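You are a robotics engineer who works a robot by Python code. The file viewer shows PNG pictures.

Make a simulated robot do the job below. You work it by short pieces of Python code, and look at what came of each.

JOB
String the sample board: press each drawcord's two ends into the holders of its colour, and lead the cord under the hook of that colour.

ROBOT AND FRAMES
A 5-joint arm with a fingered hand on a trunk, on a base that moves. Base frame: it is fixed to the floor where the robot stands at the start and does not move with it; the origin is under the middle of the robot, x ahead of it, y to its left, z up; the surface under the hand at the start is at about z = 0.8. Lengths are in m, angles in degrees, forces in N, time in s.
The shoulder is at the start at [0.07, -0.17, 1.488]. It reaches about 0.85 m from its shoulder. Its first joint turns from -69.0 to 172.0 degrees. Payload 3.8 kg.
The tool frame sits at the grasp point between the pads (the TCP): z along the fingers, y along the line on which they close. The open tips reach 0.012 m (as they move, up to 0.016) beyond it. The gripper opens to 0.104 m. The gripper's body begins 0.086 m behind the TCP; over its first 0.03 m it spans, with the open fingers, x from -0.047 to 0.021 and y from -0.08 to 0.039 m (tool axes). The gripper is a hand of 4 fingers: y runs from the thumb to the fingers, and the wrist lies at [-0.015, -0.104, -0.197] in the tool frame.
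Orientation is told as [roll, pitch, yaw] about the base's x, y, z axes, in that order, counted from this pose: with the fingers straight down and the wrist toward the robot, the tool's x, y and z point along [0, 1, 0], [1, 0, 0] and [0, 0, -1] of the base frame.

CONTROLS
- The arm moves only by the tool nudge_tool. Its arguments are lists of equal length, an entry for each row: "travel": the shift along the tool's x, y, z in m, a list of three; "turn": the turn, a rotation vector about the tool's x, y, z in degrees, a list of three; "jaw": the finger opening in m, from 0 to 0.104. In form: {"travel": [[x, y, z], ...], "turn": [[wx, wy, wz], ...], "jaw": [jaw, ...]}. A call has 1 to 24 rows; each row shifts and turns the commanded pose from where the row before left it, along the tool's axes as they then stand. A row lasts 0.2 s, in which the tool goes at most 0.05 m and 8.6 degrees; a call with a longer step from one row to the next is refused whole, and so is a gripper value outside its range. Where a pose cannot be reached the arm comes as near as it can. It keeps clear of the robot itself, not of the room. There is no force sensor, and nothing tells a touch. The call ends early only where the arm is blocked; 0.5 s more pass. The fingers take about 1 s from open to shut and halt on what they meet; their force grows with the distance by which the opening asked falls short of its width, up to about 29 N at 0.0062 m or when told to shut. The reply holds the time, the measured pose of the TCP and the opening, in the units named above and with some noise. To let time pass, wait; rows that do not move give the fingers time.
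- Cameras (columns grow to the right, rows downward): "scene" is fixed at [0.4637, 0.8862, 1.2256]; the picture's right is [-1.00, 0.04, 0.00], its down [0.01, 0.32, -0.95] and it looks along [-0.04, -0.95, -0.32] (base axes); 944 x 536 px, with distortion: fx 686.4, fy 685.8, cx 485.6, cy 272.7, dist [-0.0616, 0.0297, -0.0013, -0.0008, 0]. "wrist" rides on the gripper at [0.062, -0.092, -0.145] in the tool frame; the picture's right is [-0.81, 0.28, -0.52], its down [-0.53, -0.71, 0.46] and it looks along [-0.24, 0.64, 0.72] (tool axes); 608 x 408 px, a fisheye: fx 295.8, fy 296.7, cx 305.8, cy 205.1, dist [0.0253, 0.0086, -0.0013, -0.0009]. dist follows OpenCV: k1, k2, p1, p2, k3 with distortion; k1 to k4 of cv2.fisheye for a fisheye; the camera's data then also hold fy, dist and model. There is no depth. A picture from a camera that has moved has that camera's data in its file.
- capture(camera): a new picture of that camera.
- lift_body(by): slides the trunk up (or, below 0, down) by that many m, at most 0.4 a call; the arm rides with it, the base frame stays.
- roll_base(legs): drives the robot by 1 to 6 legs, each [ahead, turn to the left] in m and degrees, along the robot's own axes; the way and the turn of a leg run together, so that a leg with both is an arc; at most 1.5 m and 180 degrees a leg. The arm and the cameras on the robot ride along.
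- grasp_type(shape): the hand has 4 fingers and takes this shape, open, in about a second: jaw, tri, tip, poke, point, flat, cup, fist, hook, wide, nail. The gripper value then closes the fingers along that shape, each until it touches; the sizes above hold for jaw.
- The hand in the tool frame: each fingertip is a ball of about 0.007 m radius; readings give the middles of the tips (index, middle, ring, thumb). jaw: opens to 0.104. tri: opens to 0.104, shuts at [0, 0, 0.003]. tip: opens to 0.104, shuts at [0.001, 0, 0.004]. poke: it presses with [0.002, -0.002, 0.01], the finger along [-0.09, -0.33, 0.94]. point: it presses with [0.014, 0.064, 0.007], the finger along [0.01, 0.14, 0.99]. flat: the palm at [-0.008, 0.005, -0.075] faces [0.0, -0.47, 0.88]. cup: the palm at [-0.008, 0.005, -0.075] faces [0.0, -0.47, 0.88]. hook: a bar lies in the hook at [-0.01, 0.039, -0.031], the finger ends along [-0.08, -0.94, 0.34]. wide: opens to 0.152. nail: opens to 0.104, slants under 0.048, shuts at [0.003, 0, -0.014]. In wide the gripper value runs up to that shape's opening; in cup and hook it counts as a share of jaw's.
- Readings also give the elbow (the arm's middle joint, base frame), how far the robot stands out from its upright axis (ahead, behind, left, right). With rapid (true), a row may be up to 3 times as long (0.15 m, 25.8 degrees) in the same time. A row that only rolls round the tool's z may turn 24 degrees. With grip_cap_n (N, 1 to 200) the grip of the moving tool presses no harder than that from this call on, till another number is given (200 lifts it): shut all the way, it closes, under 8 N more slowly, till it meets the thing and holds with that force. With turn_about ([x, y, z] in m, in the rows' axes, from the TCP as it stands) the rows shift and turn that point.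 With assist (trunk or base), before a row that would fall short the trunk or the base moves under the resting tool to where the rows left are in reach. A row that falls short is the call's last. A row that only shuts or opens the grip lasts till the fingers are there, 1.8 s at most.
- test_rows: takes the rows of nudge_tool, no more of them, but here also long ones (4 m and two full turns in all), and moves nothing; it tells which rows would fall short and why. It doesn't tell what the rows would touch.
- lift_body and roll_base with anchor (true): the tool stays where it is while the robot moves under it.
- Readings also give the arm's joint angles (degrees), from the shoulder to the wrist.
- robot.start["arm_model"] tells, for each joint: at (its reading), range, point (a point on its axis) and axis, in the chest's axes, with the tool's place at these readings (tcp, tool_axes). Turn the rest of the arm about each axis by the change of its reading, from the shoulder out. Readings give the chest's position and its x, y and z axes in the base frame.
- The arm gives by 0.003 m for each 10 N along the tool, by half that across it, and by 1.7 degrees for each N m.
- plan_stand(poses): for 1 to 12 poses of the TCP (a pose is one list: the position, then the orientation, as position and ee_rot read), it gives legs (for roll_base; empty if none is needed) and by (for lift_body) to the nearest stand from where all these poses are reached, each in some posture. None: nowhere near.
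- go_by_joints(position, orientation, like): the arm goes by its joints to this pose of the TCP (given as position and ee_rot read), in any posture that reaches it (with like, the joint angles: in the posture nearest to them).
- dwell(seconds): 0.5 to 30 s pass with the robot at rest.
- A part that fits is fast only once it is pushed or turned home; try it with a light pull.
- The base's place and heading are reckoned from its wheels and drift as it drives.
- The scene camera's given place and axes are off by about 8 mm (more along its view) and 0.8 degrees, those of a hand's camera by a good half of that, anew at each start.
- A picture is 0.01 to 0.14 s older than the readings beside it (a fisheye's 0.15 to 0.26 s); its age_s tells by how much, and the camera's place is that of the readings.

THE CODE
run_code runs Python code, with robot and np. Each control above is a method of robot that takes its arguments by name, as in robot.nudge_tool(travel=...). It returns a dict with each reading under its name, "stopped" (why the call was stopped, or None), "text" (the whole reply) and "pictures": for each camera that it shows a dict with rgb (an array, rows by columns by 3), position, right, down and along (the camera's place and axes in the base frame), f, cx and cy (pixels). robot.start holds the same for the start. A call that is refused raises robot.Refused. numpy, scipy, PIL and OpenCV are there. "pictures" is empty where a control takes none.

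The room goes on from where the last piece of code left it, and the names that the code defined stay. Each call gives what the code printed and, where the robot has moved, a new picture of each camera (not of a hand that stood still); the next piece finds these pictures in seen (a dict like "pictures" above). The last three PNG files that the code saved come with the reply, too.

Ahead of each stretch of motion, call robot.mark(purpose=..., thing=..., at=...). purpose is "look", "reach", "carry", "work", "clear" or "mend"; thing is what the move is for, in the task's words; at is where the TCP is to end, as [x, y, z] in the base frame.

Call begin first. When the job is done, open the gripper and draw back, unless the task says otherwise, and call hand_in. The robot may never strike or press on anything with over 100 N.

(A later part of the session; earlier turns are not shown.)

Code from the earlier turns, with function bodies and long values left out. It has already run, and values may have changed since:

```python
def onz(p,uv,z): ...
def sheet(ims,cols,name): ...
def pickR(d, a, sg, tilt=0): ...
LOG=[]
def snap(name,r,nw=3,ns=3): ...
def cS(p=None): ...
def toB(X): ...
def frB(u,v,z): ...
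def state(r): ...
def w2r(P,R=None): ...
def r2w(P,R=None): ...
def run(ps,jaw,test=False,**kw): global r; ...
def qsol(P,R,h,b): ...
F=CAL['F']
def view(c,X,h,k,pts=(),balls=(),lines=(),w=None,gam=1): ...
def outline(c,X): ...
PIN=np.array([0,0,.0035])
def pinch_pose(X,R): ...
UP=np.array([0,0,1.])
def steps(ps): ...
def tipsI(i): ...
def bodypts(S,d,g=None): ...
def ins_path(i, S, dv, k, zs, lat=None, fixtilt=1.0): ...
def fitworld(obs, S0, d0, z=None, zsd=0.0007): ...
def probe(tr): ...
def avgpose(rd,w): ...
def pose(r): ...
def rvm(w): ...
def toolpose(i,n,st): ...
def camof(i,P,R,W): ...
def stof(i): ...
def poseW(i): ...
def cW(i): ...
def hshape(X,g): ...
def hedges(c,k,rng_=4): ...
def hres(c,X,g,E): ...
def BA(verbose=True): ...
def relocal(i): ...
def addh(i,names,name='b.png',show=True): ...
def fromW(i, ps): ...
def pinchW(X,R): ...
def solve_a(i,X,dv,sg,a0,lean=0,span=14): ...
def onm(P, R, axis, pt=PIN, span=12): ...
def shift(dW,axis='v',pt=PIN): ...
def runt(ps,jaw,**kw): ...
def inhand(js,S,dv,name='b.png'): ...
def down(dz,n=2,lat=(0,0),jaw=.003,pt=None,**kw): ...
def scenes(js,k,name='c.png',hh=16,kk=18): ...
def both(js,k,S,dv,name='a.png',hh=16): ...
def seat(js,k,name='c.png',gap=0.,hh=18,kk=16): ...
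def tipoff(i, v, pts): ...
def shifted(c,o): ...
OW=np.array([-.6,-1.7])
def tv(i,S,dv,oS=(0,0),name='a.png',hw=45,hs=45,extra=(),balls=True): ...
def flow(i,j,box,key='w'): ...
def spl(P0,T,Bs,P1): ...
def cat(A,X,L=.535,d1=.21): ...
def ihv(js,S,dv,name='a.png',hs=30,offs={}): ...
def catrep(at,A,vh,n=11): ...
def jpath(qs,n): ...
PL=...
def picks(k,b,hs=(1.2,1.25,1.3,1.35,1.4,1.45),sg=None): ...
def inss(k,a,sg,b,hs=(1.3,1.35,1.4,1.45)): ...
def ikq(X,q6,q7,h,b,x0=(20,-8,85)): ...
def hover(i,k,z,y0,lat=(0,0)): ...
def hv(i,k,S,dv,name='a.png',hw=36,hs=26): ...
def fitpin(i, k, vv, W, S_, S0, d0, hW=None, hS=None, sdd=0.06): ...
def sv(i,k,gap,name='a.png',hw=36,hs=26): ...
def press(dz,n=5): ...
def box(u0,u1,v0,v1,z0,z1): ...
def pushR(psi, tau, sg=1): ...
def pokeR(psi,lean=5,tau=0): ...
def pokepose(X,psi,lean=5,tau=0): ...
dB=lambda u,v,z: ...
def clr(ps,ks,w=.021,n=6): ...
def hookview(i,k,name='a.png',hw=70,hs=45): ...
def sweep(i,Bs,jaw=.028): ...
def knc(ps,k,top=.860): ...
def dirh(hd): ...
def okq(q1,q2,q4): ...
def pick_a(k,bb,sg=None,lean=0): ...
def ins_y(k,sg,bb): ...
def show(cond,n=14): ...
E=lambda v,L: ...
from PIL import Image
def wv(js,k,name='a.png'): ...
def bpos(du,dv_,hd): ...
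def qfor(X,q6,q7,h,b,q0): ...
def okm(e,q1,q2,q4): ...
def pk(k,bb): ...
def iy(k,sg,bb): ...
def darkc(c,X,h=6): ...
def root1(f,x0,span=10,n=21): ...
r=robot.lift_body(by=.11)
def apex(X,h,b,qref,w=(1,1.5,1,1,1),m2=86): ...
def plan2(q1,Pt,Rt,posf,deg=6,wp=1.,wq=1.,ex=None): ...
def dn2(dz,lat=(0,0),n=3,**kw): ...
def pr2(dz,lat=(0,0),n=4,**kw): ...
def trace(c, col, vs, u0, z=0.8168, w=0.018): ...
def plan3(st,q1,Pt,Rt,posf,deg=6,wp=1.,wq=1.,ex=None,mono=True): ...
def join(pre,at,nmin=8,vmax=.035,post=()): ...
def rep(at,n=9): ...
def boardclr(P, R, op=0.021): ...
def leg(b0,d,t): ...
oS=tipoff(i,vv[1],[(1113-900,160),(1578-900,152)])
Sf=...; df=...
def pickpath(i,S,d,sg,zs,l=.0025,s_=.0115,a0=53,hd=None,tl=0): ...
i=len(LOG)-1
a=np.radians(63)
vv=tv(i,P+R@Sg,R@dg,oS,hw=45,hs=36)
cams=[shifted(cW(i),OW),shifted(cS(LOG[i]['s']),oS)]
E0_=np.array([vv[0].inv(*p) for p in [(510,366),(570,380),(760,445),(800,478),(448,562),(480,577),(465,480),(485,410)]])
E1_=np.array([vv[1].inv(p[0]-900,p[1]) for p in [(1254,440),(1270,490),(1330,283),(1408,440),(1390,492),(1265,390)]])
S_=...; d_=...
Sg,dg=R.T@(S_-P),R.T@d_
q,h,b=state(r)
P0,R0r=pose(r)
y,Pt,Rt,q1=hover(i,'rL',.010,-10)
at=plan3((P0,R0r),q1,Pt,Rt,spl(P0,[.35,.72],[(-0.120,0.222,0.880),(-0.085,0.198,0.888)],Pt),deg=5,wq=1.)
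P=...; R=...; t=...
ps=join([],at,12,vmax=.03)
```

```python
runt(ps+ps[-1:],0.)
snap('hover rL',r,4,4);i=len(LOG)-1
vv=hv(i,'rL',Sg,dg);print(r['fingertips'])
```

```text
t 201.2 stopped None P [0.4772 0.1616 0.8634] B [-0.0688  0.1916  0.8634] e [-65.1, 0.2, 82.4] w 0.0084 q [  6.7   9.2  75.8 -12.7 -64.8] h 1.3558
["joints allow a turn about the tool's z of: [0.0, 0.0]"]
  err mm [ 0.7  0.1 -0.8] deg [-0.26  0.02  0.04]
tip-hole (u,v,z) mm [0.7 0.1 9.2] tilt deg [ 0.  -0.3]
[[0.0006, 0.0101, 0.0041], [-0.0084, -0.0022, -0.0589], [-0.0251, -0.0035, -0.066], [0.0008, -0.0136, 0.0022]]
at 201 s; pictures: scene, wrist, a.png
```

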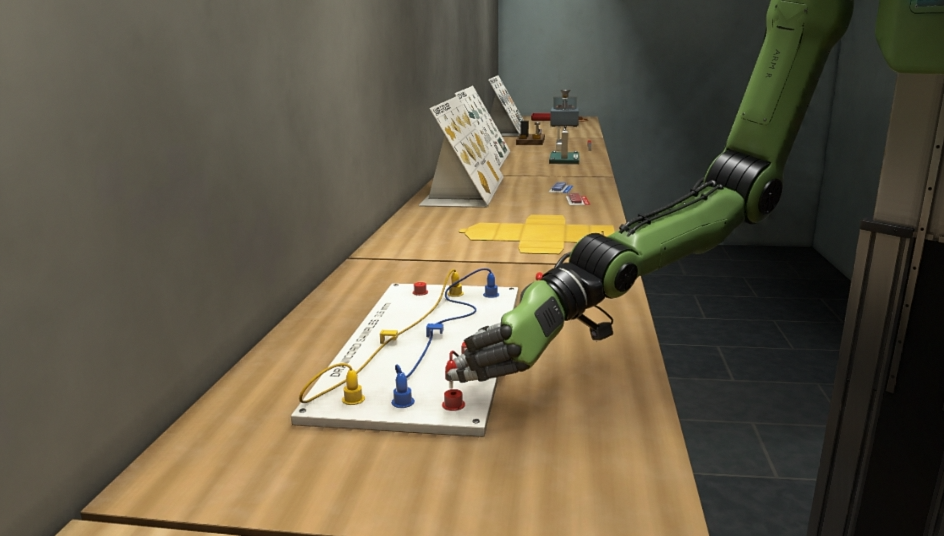

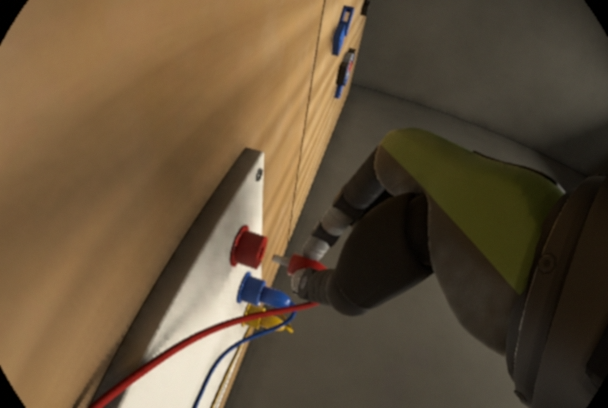

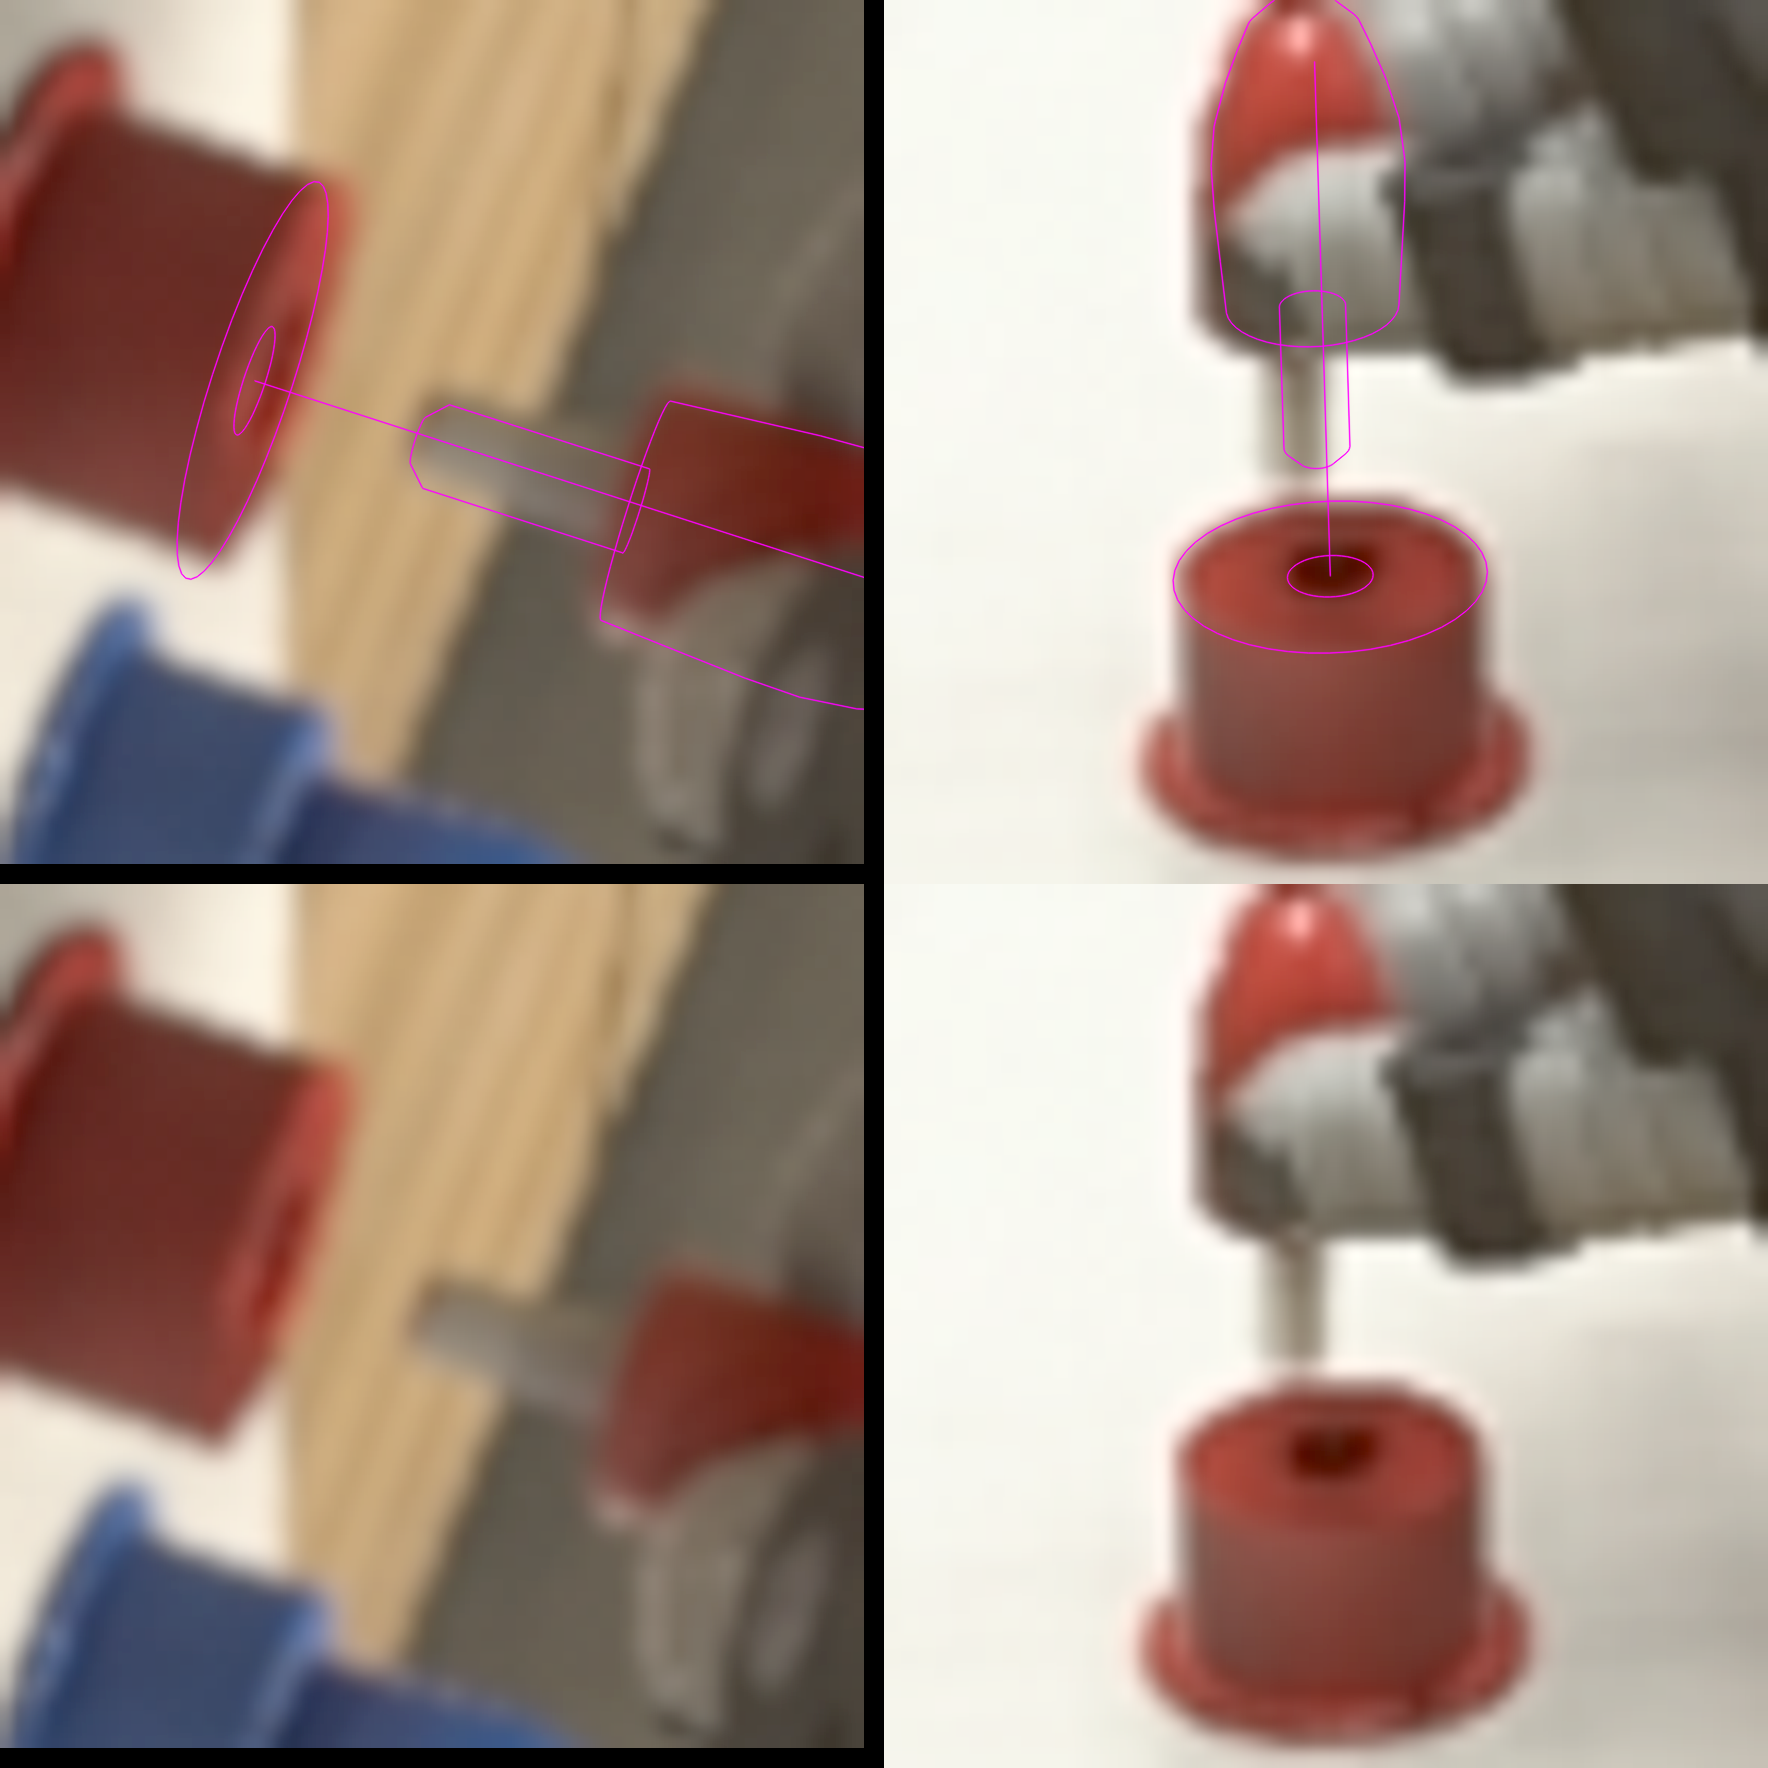

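```python
Sn,dn_=fitpin(i,'rL',vv,dict(pin=[(460,447),(510,464),(560,481)],tip=[(412,432)],sh=[(622,505)]),dict(pin=[(409,380),(410,410),(411,440)],tip=[(412,476)],edge=[(314,170),(325,100),(346,40),(499,90)]),Sg,dg,hW=(274,370),hS=(448,569))
Sg,dg=Sn,dn_
ps=ins_path(i,Sg,dg,'rL',[.005,.002,-.0005,-.0025],lat=[.85,1,1,1],fixtilt=.7);print(steps(ps))
robot.mark(purpose='work',thing='red drawcord, left end into its holder',at=[float(x) for x in pose(r)[0]-[0,0,.021]])
runt(ps+ps[-1:],0.)
snap('mouth rL',r,4,4);i=len(LOG)-1
vv=hv(i,'rL',Sg,dg);print(r['fingertips'])
```

```text
cost 0.9 S [ 0.0092 -0.0015  0.0141] d [0.8985 0.0312 0.4378] pinch s 12.8 axis off [-2.4 -1.9  5. ]
tip-hole (u,v,z) mm [2.3 0.5 7.4] tilt deg [1.  1.6]
(np.float64(0.003), np.float64(1.12))
t 202.8 stopped None P [0.4743 0.1618 0.8537] B [-0.0716  0.1913  0.8537] e [-64.4, 1.2, 82.6] w 0.0069 q [  6.9   8.8  74.3 -12.4 -65.6] h 1.3558
["joints allow a turn about the tool's z of: [0.0, 0.0]"]
  err mm [-0.8 -0.2  0.2] deg [ 0.11 -0.14  0.08]
tip-hole (u,v,z) mm [-0.7 -0.2 -2.3] tilt deg [0.4 0.6]
[[0.0019, 0.0043, 0.003], [-0.0083, -0.0027, -0.0577], [-0.0252, -0.0051, -0.0651], [0.0012, -0.0076, 0.0006]]
at 203 s; pictures: scene, wrist, a.png
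```

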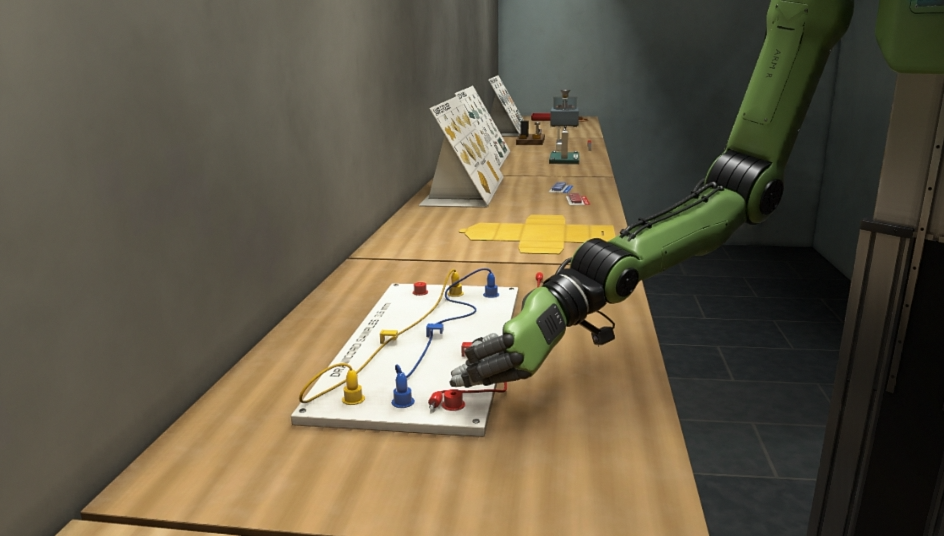

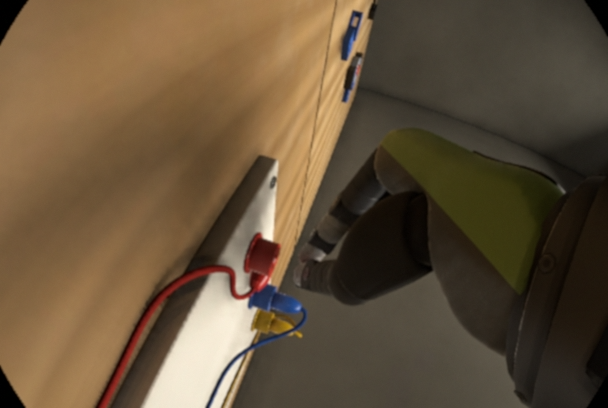

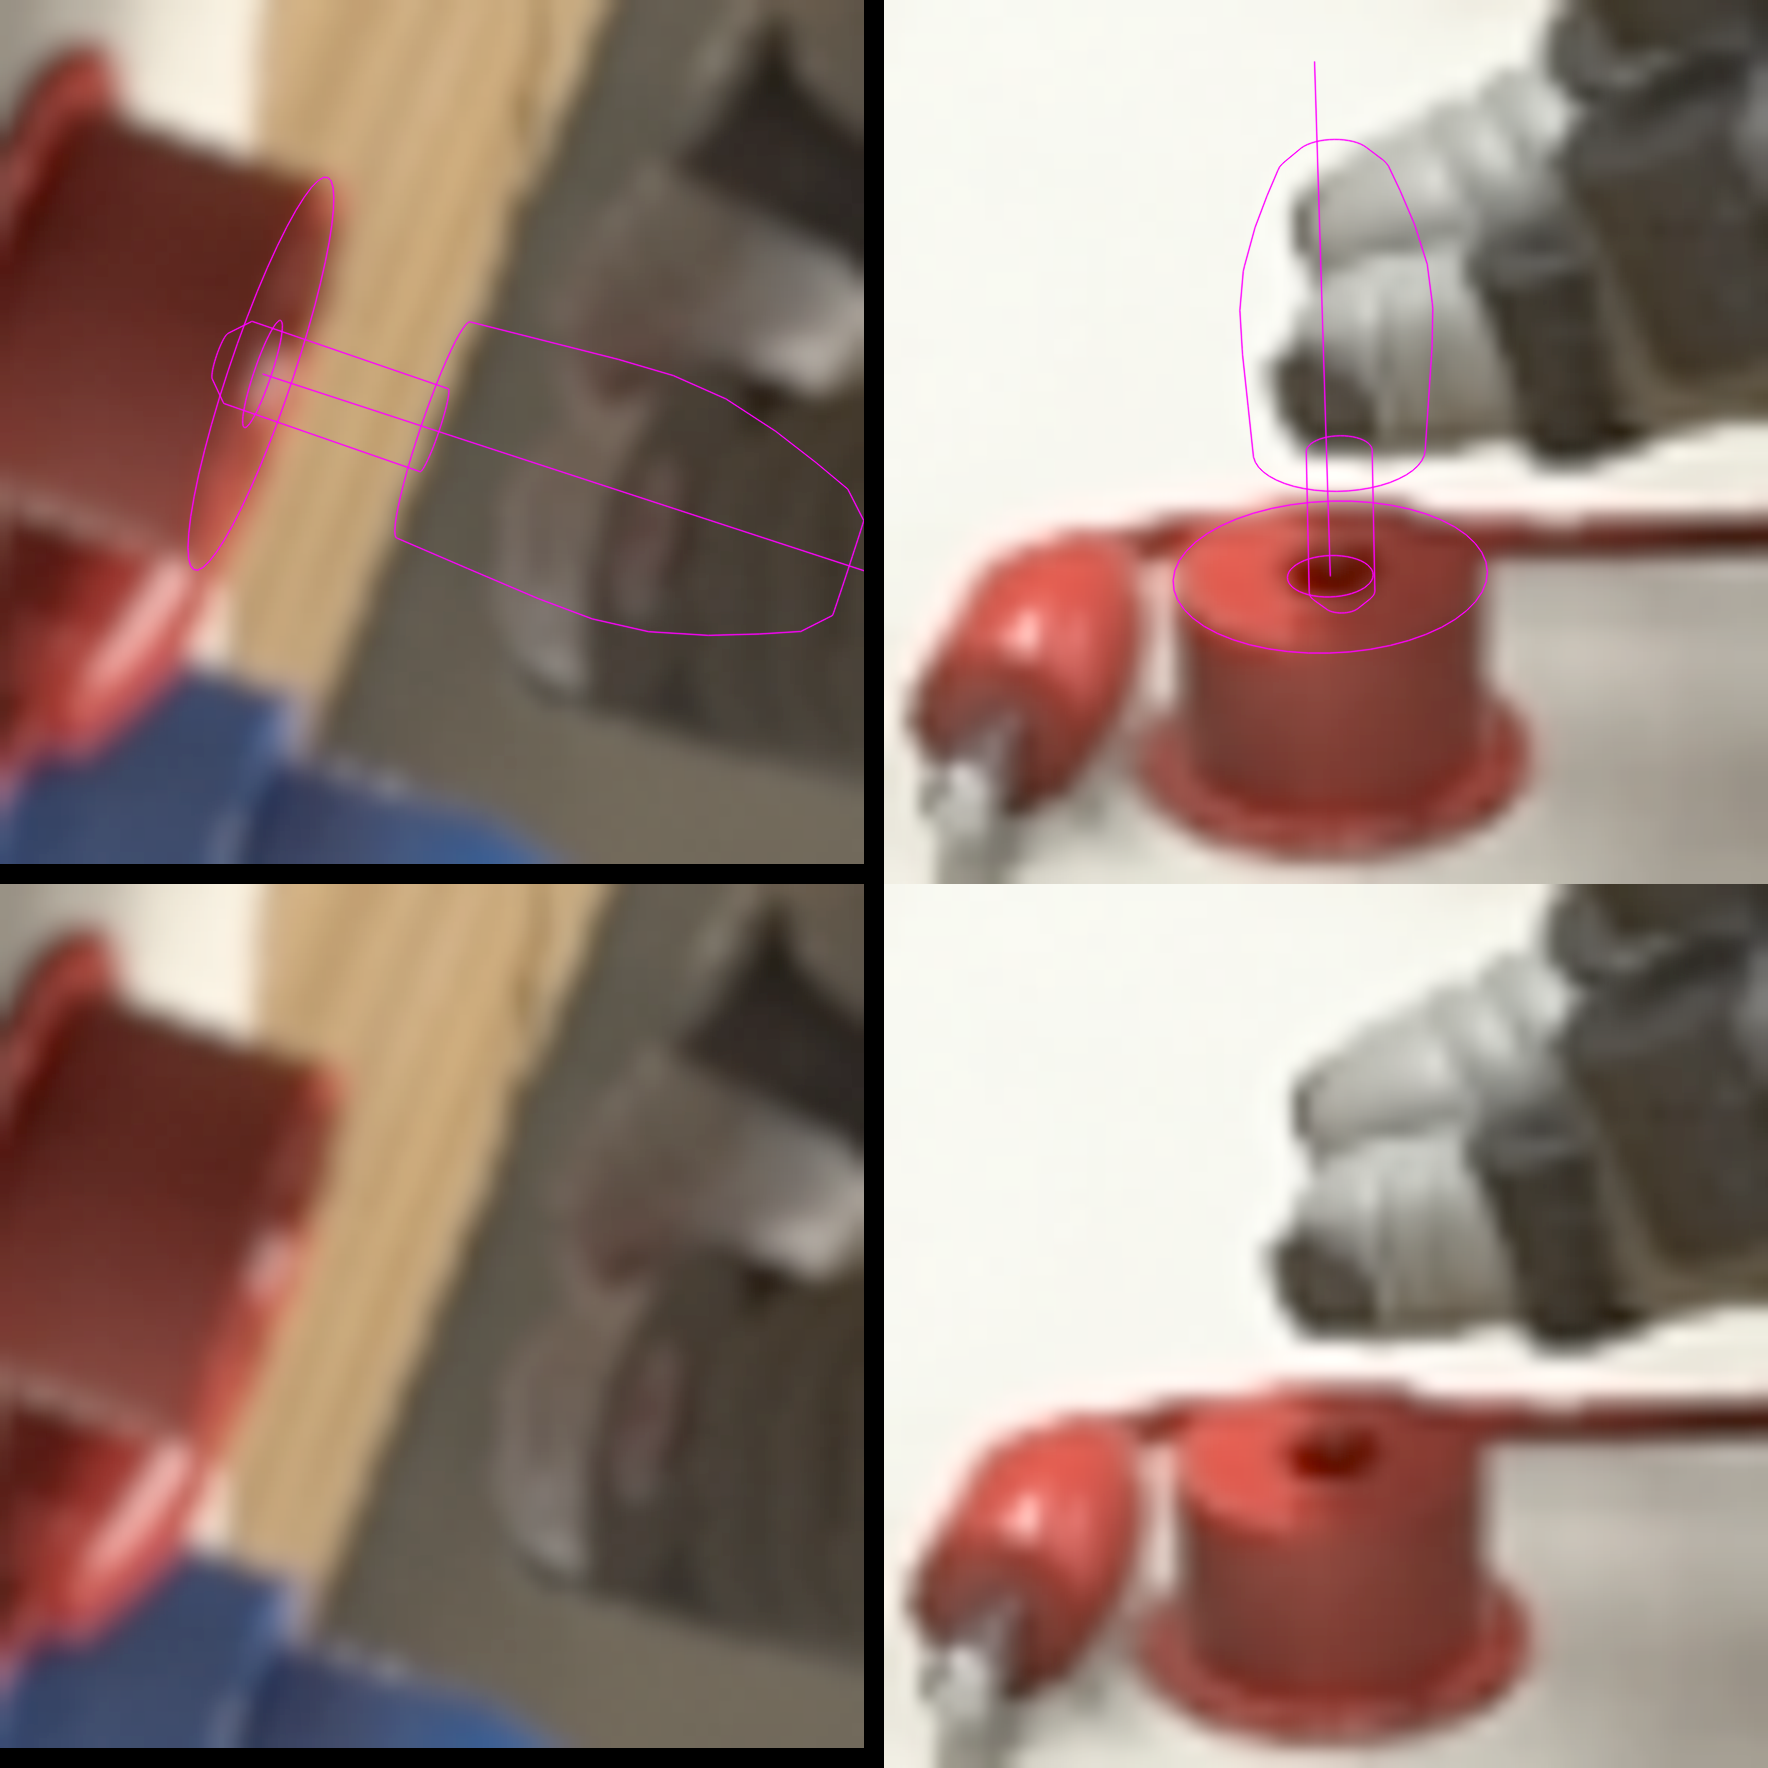

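```python
c=cS(LOG[i]['s']);vS=view(c,frB(-.06,.17,.82),55,12,w=75,gam=.85);vS.save('a.png')
for j in (11,12,13,14,15,16,17,30,31,32,33,35,55,56,57,58,60,64,65,66,67,79,80,81,82,102,103,104,105,106):
    P,R=poseW(j);rr=LOG[j]['r'];T=tipsI(j)[[0,3]];f=np.array(rr['fingertips'])[[0,3]]
    print(j,LOG[j]['name'].ljust(20),'a',round(np.degrees(np.arcsin(-R[2,2]))),'roll',round(np.degrees(R[2,1]),1),'tip z',T[:,2].round(4),'sep',round(np.linalg.norm(f[0]-f[1])*1e3,1),(f*1e3).round(1).tolist(),'w',rr['gripper_width'])
o=[]
for j in (16,33,58,66,82,105):
    c=cW(j);o.append(Image.fromarray((255*(np.array(Image.fromarray(c['rgb']).crop((265,225,345,305)).resize((560,560),Image.BICUBIC))/255.)**.7).astype(np.uint8)))
sheet(o,3,'b.png')
```

```text
11 astride fallen yR    a 51 roll 0.2 tip z [0.8219 0.8232] sep 42.5 [[-0.1, 19.2, 3.9], [-0.9, -23.3, 2.8]] w 0.0283
12 narrowed fallen yR   a 51 roll 0.1 tip z [0.8216 0.8231] sep 22.8 [[1.3, 11.1, 3.8], [0.6, -11.6, 2.4]] w 0.0168
13 shifted fallen yR    a 51 roll 0.1 tip z [0.8228 0.8236] sep 21.2 [[0.6, 9.6, 3.1], [0.1, -11.6, 2.4]] w 0.012
14 shifted fallen yR    a 51 roll 0.0 tip z [0.823  0.8241] sep 39.2 [[-0.4, 19.3, 4.0], [-0.2, -19.9, 2.4]] w 0.0258
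15 pinched fallen yR    a 51 roll 0.2 tip z [0.8227 0.8258] sep 21.8 [[0.9, 11.6, 1.9], [-2.2, -9.9, 0.4]] w 0.0162
16 lifted yR            a 68 roll 12.1 tip z [0.8629 0.8586] sep 23.7 [[1.1, 12.8, 3.1], [1.2, -10.9, 2.3]] w 0.0152
17 hover2 hyR           a 40 roll -3.8 tip z [0.8601 0.8615] sep 22.3 [[2.0, 11.4, 3.2], [1.2, -10.9, 2.3]] w 0.0137
30 at yL                a 57 roll 0.3 tip z [0.8095 0.8109] sep 43.5 [[-0.1, 21.2, 4.5], [0.1, -22.3, 2.6]] w 0.0275
31 grip yL              a 57 roll 0.2 tip z [0.8092 0.8103] sep 28.3 [[1.2, 10.9, 5.9], [1.0, -17.4, 4.3]] w 0.009
32 grip yL2             a 57 roll 0.2 tip z [0.8092 0.8103] sep 28.3 [[1.2, 10.9, 5.9], [1.0, -17.4, 4.3]] w 0.009
33 lift yL              a 57 roll 0.2 tip z [0.8181 0.8184] sep 23.1 [[1.6, 8.7, 4.0], [1.4, -14.4, 3.3]] w 0.0063
35 dwell2 yL            a 57 roll 0.2 tip z [0.818  0.8197] sep 22.5 [[1.6, 8.7, 4.0], [2.1, -13.7, 2.1]] w 0.0073
55 at bR                a 57 roll -0.0 tip z [0.8117 0.8127] sep 28.5 [[1.4, 13.9, 2.9], [0.2, -14.6, 2.5]] w 0.0192
56 at bR2               a 57 roll -0.1 tip z [0.8105 0.8115] sep 42.6 [[-0.2, 20.6, 4.4], [0.5, -22.0, 2.9]] w 0.0246
57 grip bR              a 57 roll -0.1 tip z [0.8095 0.8114] sep 22.3 [[1.4, 9.2, 3.6], [-1.1, -13.0, 3.0]] w 0.0062
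58 up bR                a 58 roll 0.1 tip z [0.8692 0.8699] sep 21.7 [[1.4, 9.2, 3.6], [1.0, -12.5, 3.0]] w 0.007
60 hover hbR            a 33 roll 0.8 tip z [0.8586 0.8593] sep 22.0 [[0.8, 9.2, 4.5], [1.0, -12.7, 3.0]] w 0.0043
64 light bL             a 68 roll -0.1 tip z [0.8094 0.8111] sep 25.2 [[1.5, 9.9, 5.3], [-0.2, -15.1, 2.8]] w 0.0069
65 seat bL              a 68 roll 0.0 tip z [0.8095 0.8095] sep 24.9 [[0.2, 8.5, 3.3], [0.7, -16.4, 3.5]] w 0.0076
66 lift bL              a 68 roll 0.0 tip z [0.8339 0.8341] sep 23.8 [[0.2, 8.5, 3.3], [-0.6, -15.3, 2.7]] w 0.0072
67 hover bL             a 23 roll -0.2 tip z [0.8612 0.862 ] sep 23.1 [[1.2, 7.6, 4.3], [0.9, -15.5, 3.1]] w 0.0062
79 at f bR              a 53 roll -0.3 tip z [0.8246 0.8249] sep 43.9 [[-0.7, 21.6, 3.5], [0.6, -22.3, 2.3]] w 0.0295
80 light f bR           a 53 roll -0.2 tip z [0.8237 0.8251] sep 23.6 [[1.3, 10.9, 3.7], [-0.1, -12.6, 3.0]] w 0.0108
81 seat f bR            a 54 roll 0.0 tip z [0.8216 0.8249] sep 24.1 [[1.0, 11.1, 5.2], [-1.6, -12.8, 3.0]] w 0.0069
82 lift f bR            a 50 roll -0.2 tip z [0.8528 0.8528] sep 23.3 [[0.4, 11.0, 4.1], [1.7, -12.2, 3.1]] w 0.0051
102 at rL                a 63 roll 1.6 tip z [0.8112 0.8107] sep 43.3 [[0.0, 21.0, 3.4], [-0.3, -22.3, 2.5]] w 0.0283
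103 light rL             a 63 roll 1.7 tip z [0.8111 0.8111] sep 23.3 [[0.6, 10.1, 4.1], [-0.1, -13.2, 3.0]] w 0.008
104 seat rL              a 63 roll 1.9 tip z [0.8098 0.8103] sep 24.7 [[0.6, 10.1, 4.1], [1.5, -14.6, 3.1]] w 0.009
105 lift rL              a 63 roll 1.8 tip z [0.8396 0.8406] sep 23.8 [[0.6, 10.1, 4.1], [0.8, -13.6, 2.2]] w 0.0083
106 hover rL             a 25 roll -0.2 tip z [0.8611 0.8618] sep 23.8 [[0.6, 10.1, 4.1], [0.8, -13.6, 2.2]] w 0.0084
at 203 s; pictures: a.png, b.png
```

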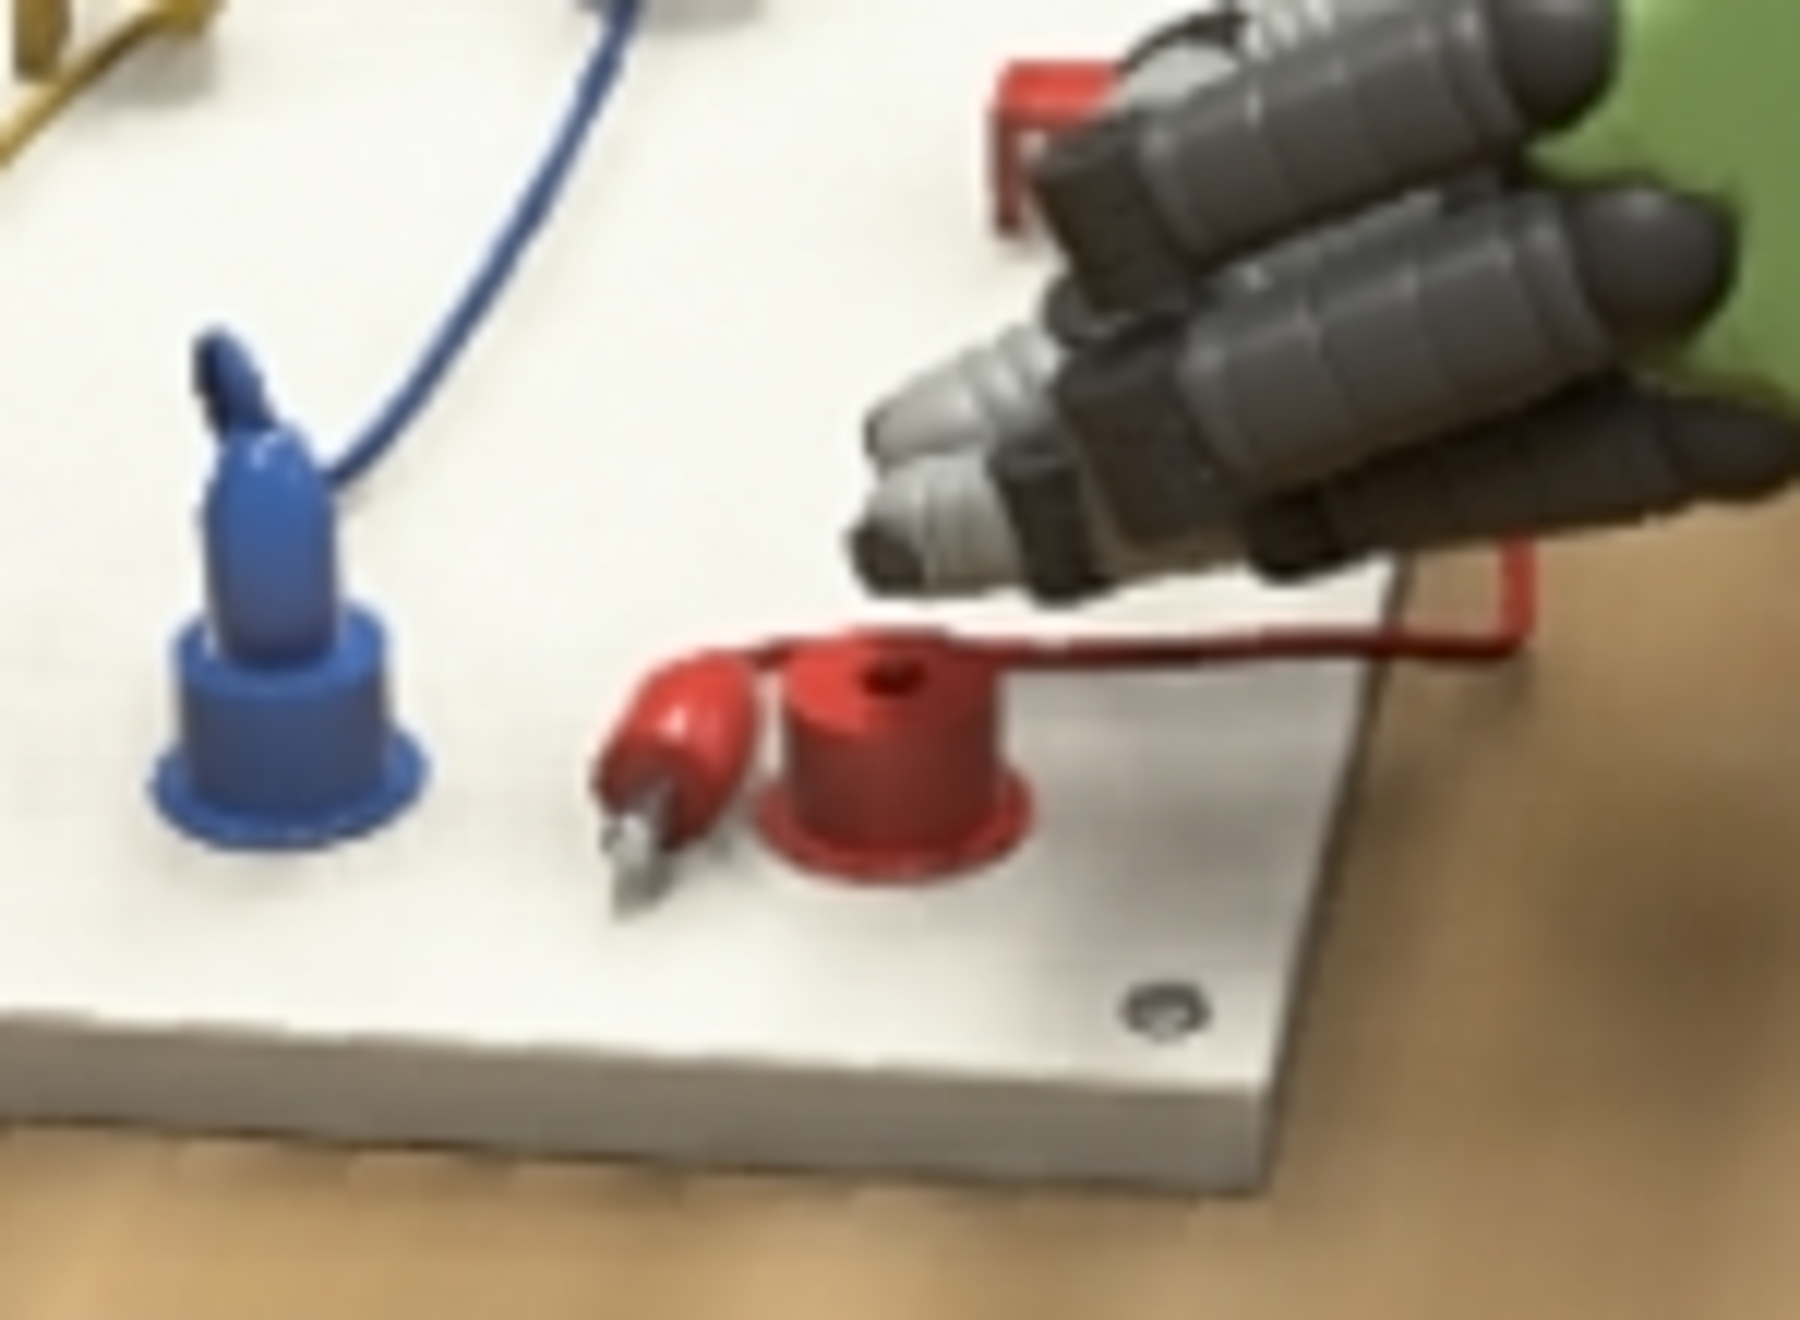

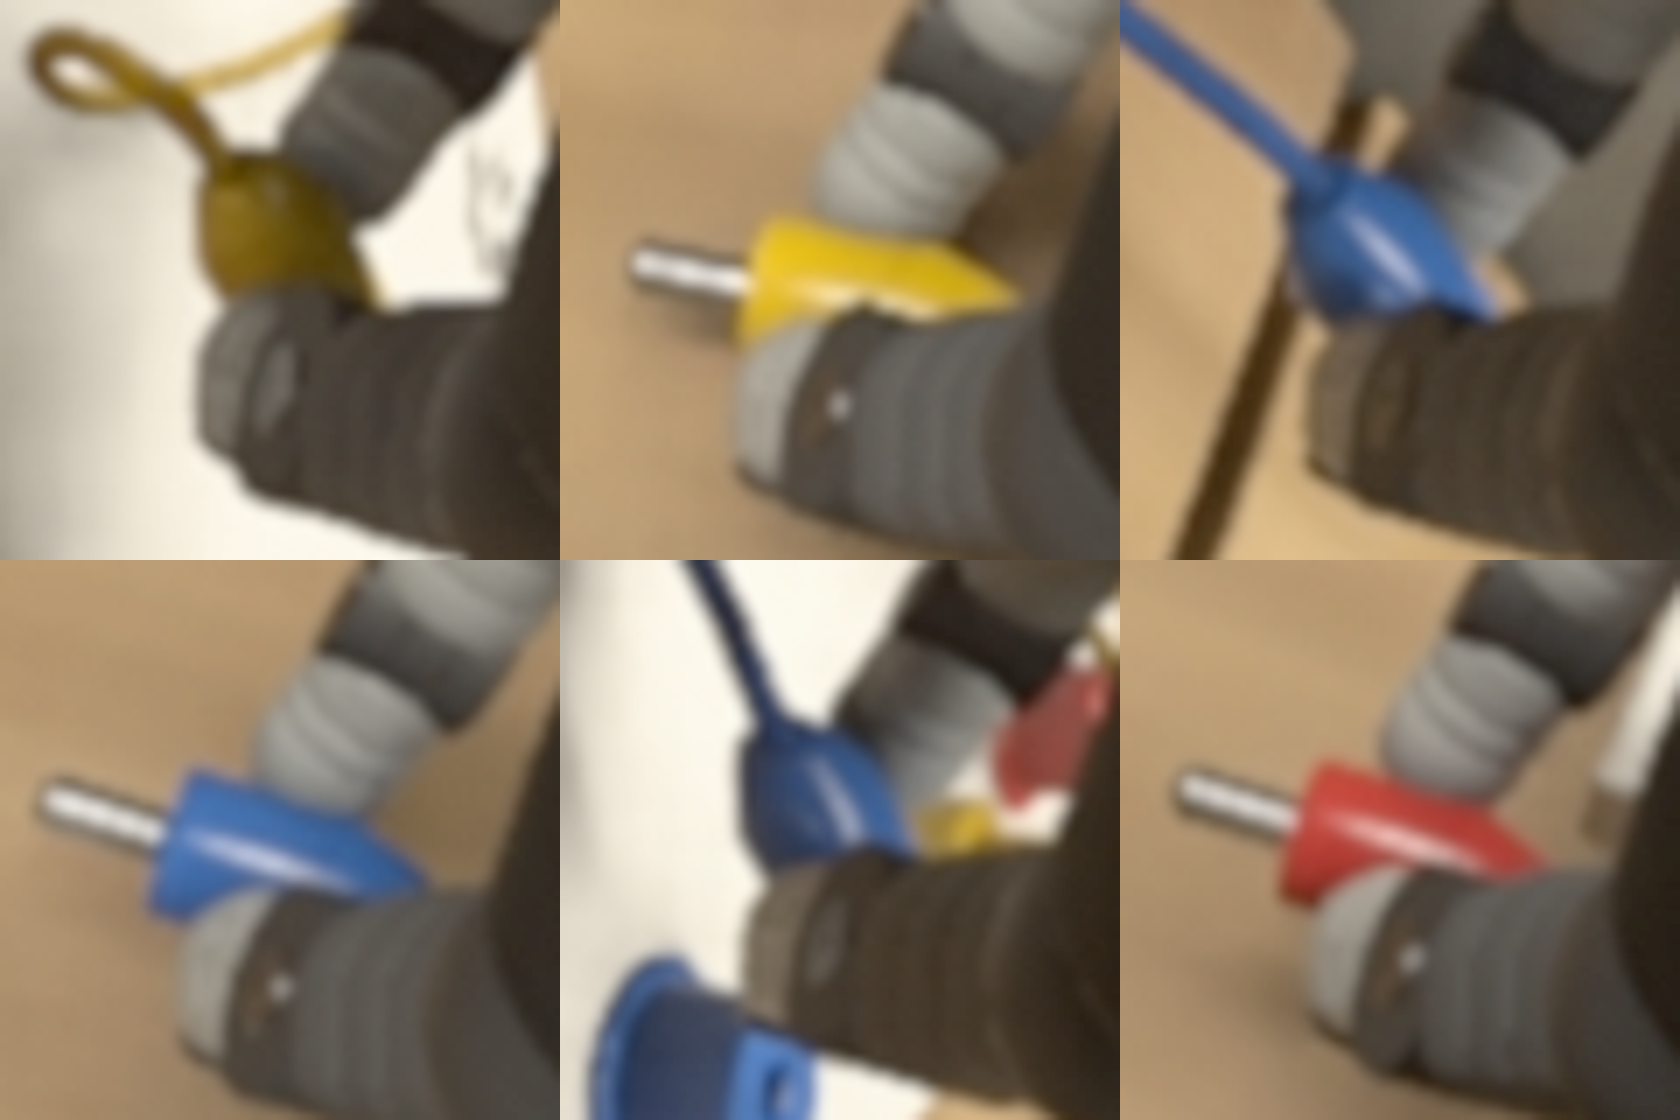

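```python
c=cS(LOG[i]['s'])
S0=onz(c,vS.inv(652,790),.8215);tp=onz(c,vS.inv(630,842),.8215);tl=onz(c,vS.inv(725,675),.8215);print(toB(S0),toB(tp),toB(tl))
d0=(tp-tl)/np.linalg.norm(tp-tl)
E1_=np.array([vS.inv(*p) for p in [(595,775),(610,730),(650,680),(710,650),(758,700),(745,770),(710,825),(680,845)]])
SrL,drL=fitworld([(c,'edge',E1_),(c,'tip',vS.inv(630,842))],S0,d0,.8213)
print('cord',[toB(onz(c,vS.inv(*p),.8168)).round(3).tolist() for p in [(770,657),(1020,657),(1200,650),(1380,645),(1510,648)]])
cw=cW(i);vW=view(cw,frB(-.075,.16,.82),70,7,gam=.7,lines=[outline(cw,bodypts(SrL,drL))]+[[onz(c,vS.inv(*p),z) for p in [(770,657),(1020,657),(1200,650),(1380,645),(1510,648)]] for z in (.8168,)]);vW.save('a.png')
q,h,b=state(r)
for X in [(-.04,.125),(-.06,.125),(-.08,.125),(-.06,.10)]:
    o=[]
    for hd in (50,55,60,65,70,75,80,85):
        d=dirh(hd);Xp=frB(*X,.8245)
        try:a=root1(lambda a:qsol(*pinch_pose(Xp,pickR(d,a,1)),h,b)[0],60,25,26);o.append((hd,round(a)))
        except RuntimeError:pass
    print(X,o)
```

```text
[-0.0394  0.1997  0.8215] [-0.0393  0.21    0.8215] [-0.0422  0.1758  0.8215]
S [-0.0401  0.1992  0.8216] mid z 0.8214 heading 77.0 pitch 0.9 cost 3.5
cord [[-0.044, 0.163, 0.817], [-0.07, 0.16, 0.817], [-0.088, 0.157, 0.817], [-0.107, 0.154, 0.817], [-0.12, 0.153, 0.817]]
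(-0.04, 0.125) [(70, 62), (75, 71), (80, 76), (85, 81)]
(-0.06, 0.125) [(70, 58), (75, 68), (80, 75), (85, 80)]
(-0.08, 0.125) [(70, 53), (75, 66), (80, 73), (85, 78)]
(-0.06, 0.1) [(70, 64), (75, 72), (80, 78), (85, 82)]
at 203 s; pictures: a.png
```

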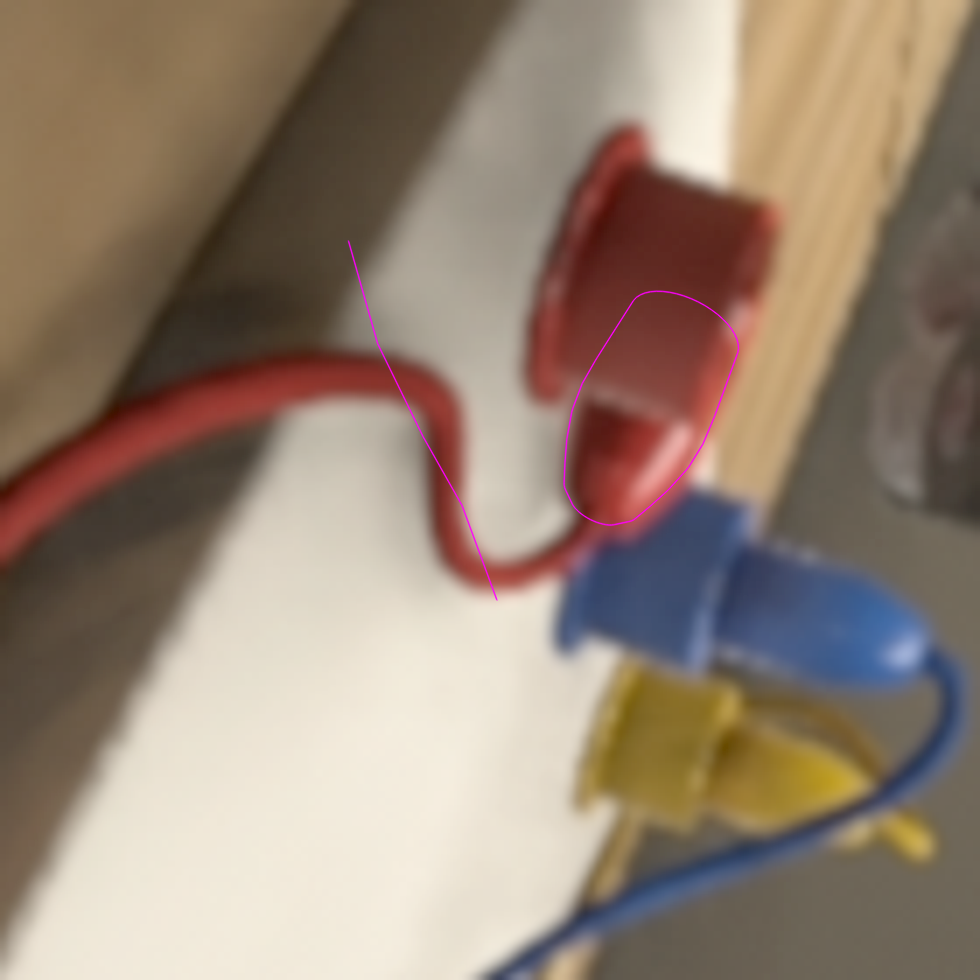

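```python
print(PIN,OW,oS,PL)
from PIL import Image
Image.fromarray(LOG[-1]['w']['rgb']).resize((1216,816),Image.LANCZOS).save('/tmp/a.png')
Image.fromarray(LOG[-1]['s']['rgb']).resize((1888,1072),Image.LANCZOS).save('/tmp/b.png')
```

```text
[0.     0.     0.0035] [-0.6 -1.7] [-1.0058 -0.2257] {'bR': (array([ 0.6373, -0.4074,  0.811 ]), array([-0.1612, -0.9869, -0.    ]), -1), 'bL': (array([0.7284, 0.1421, 0.808 ]), array([0.1045, 0.9945, 0.    ]), 1), 'rR': (array([ 0.3239, -0.3198,  0.811 ]), array([-0.1627, -0.9867, -0.    ]), -1), 'rL': (array([0.4203, 0.2242, 0.811 ]), array([0.1641, 0.9864, 0.    ]), 1), 'f': (array([ 0.4044, -0.1744,  0.824 ]), array([ 0.4576, -0.8891, -0.    ]), -1), 't': (array([ 0.4044, -0.1744,  0.824 ]), array([ 0.9848, -0.1736,  0.    ]), -1)}
at 203 s; pictures: a.png, b.png
```

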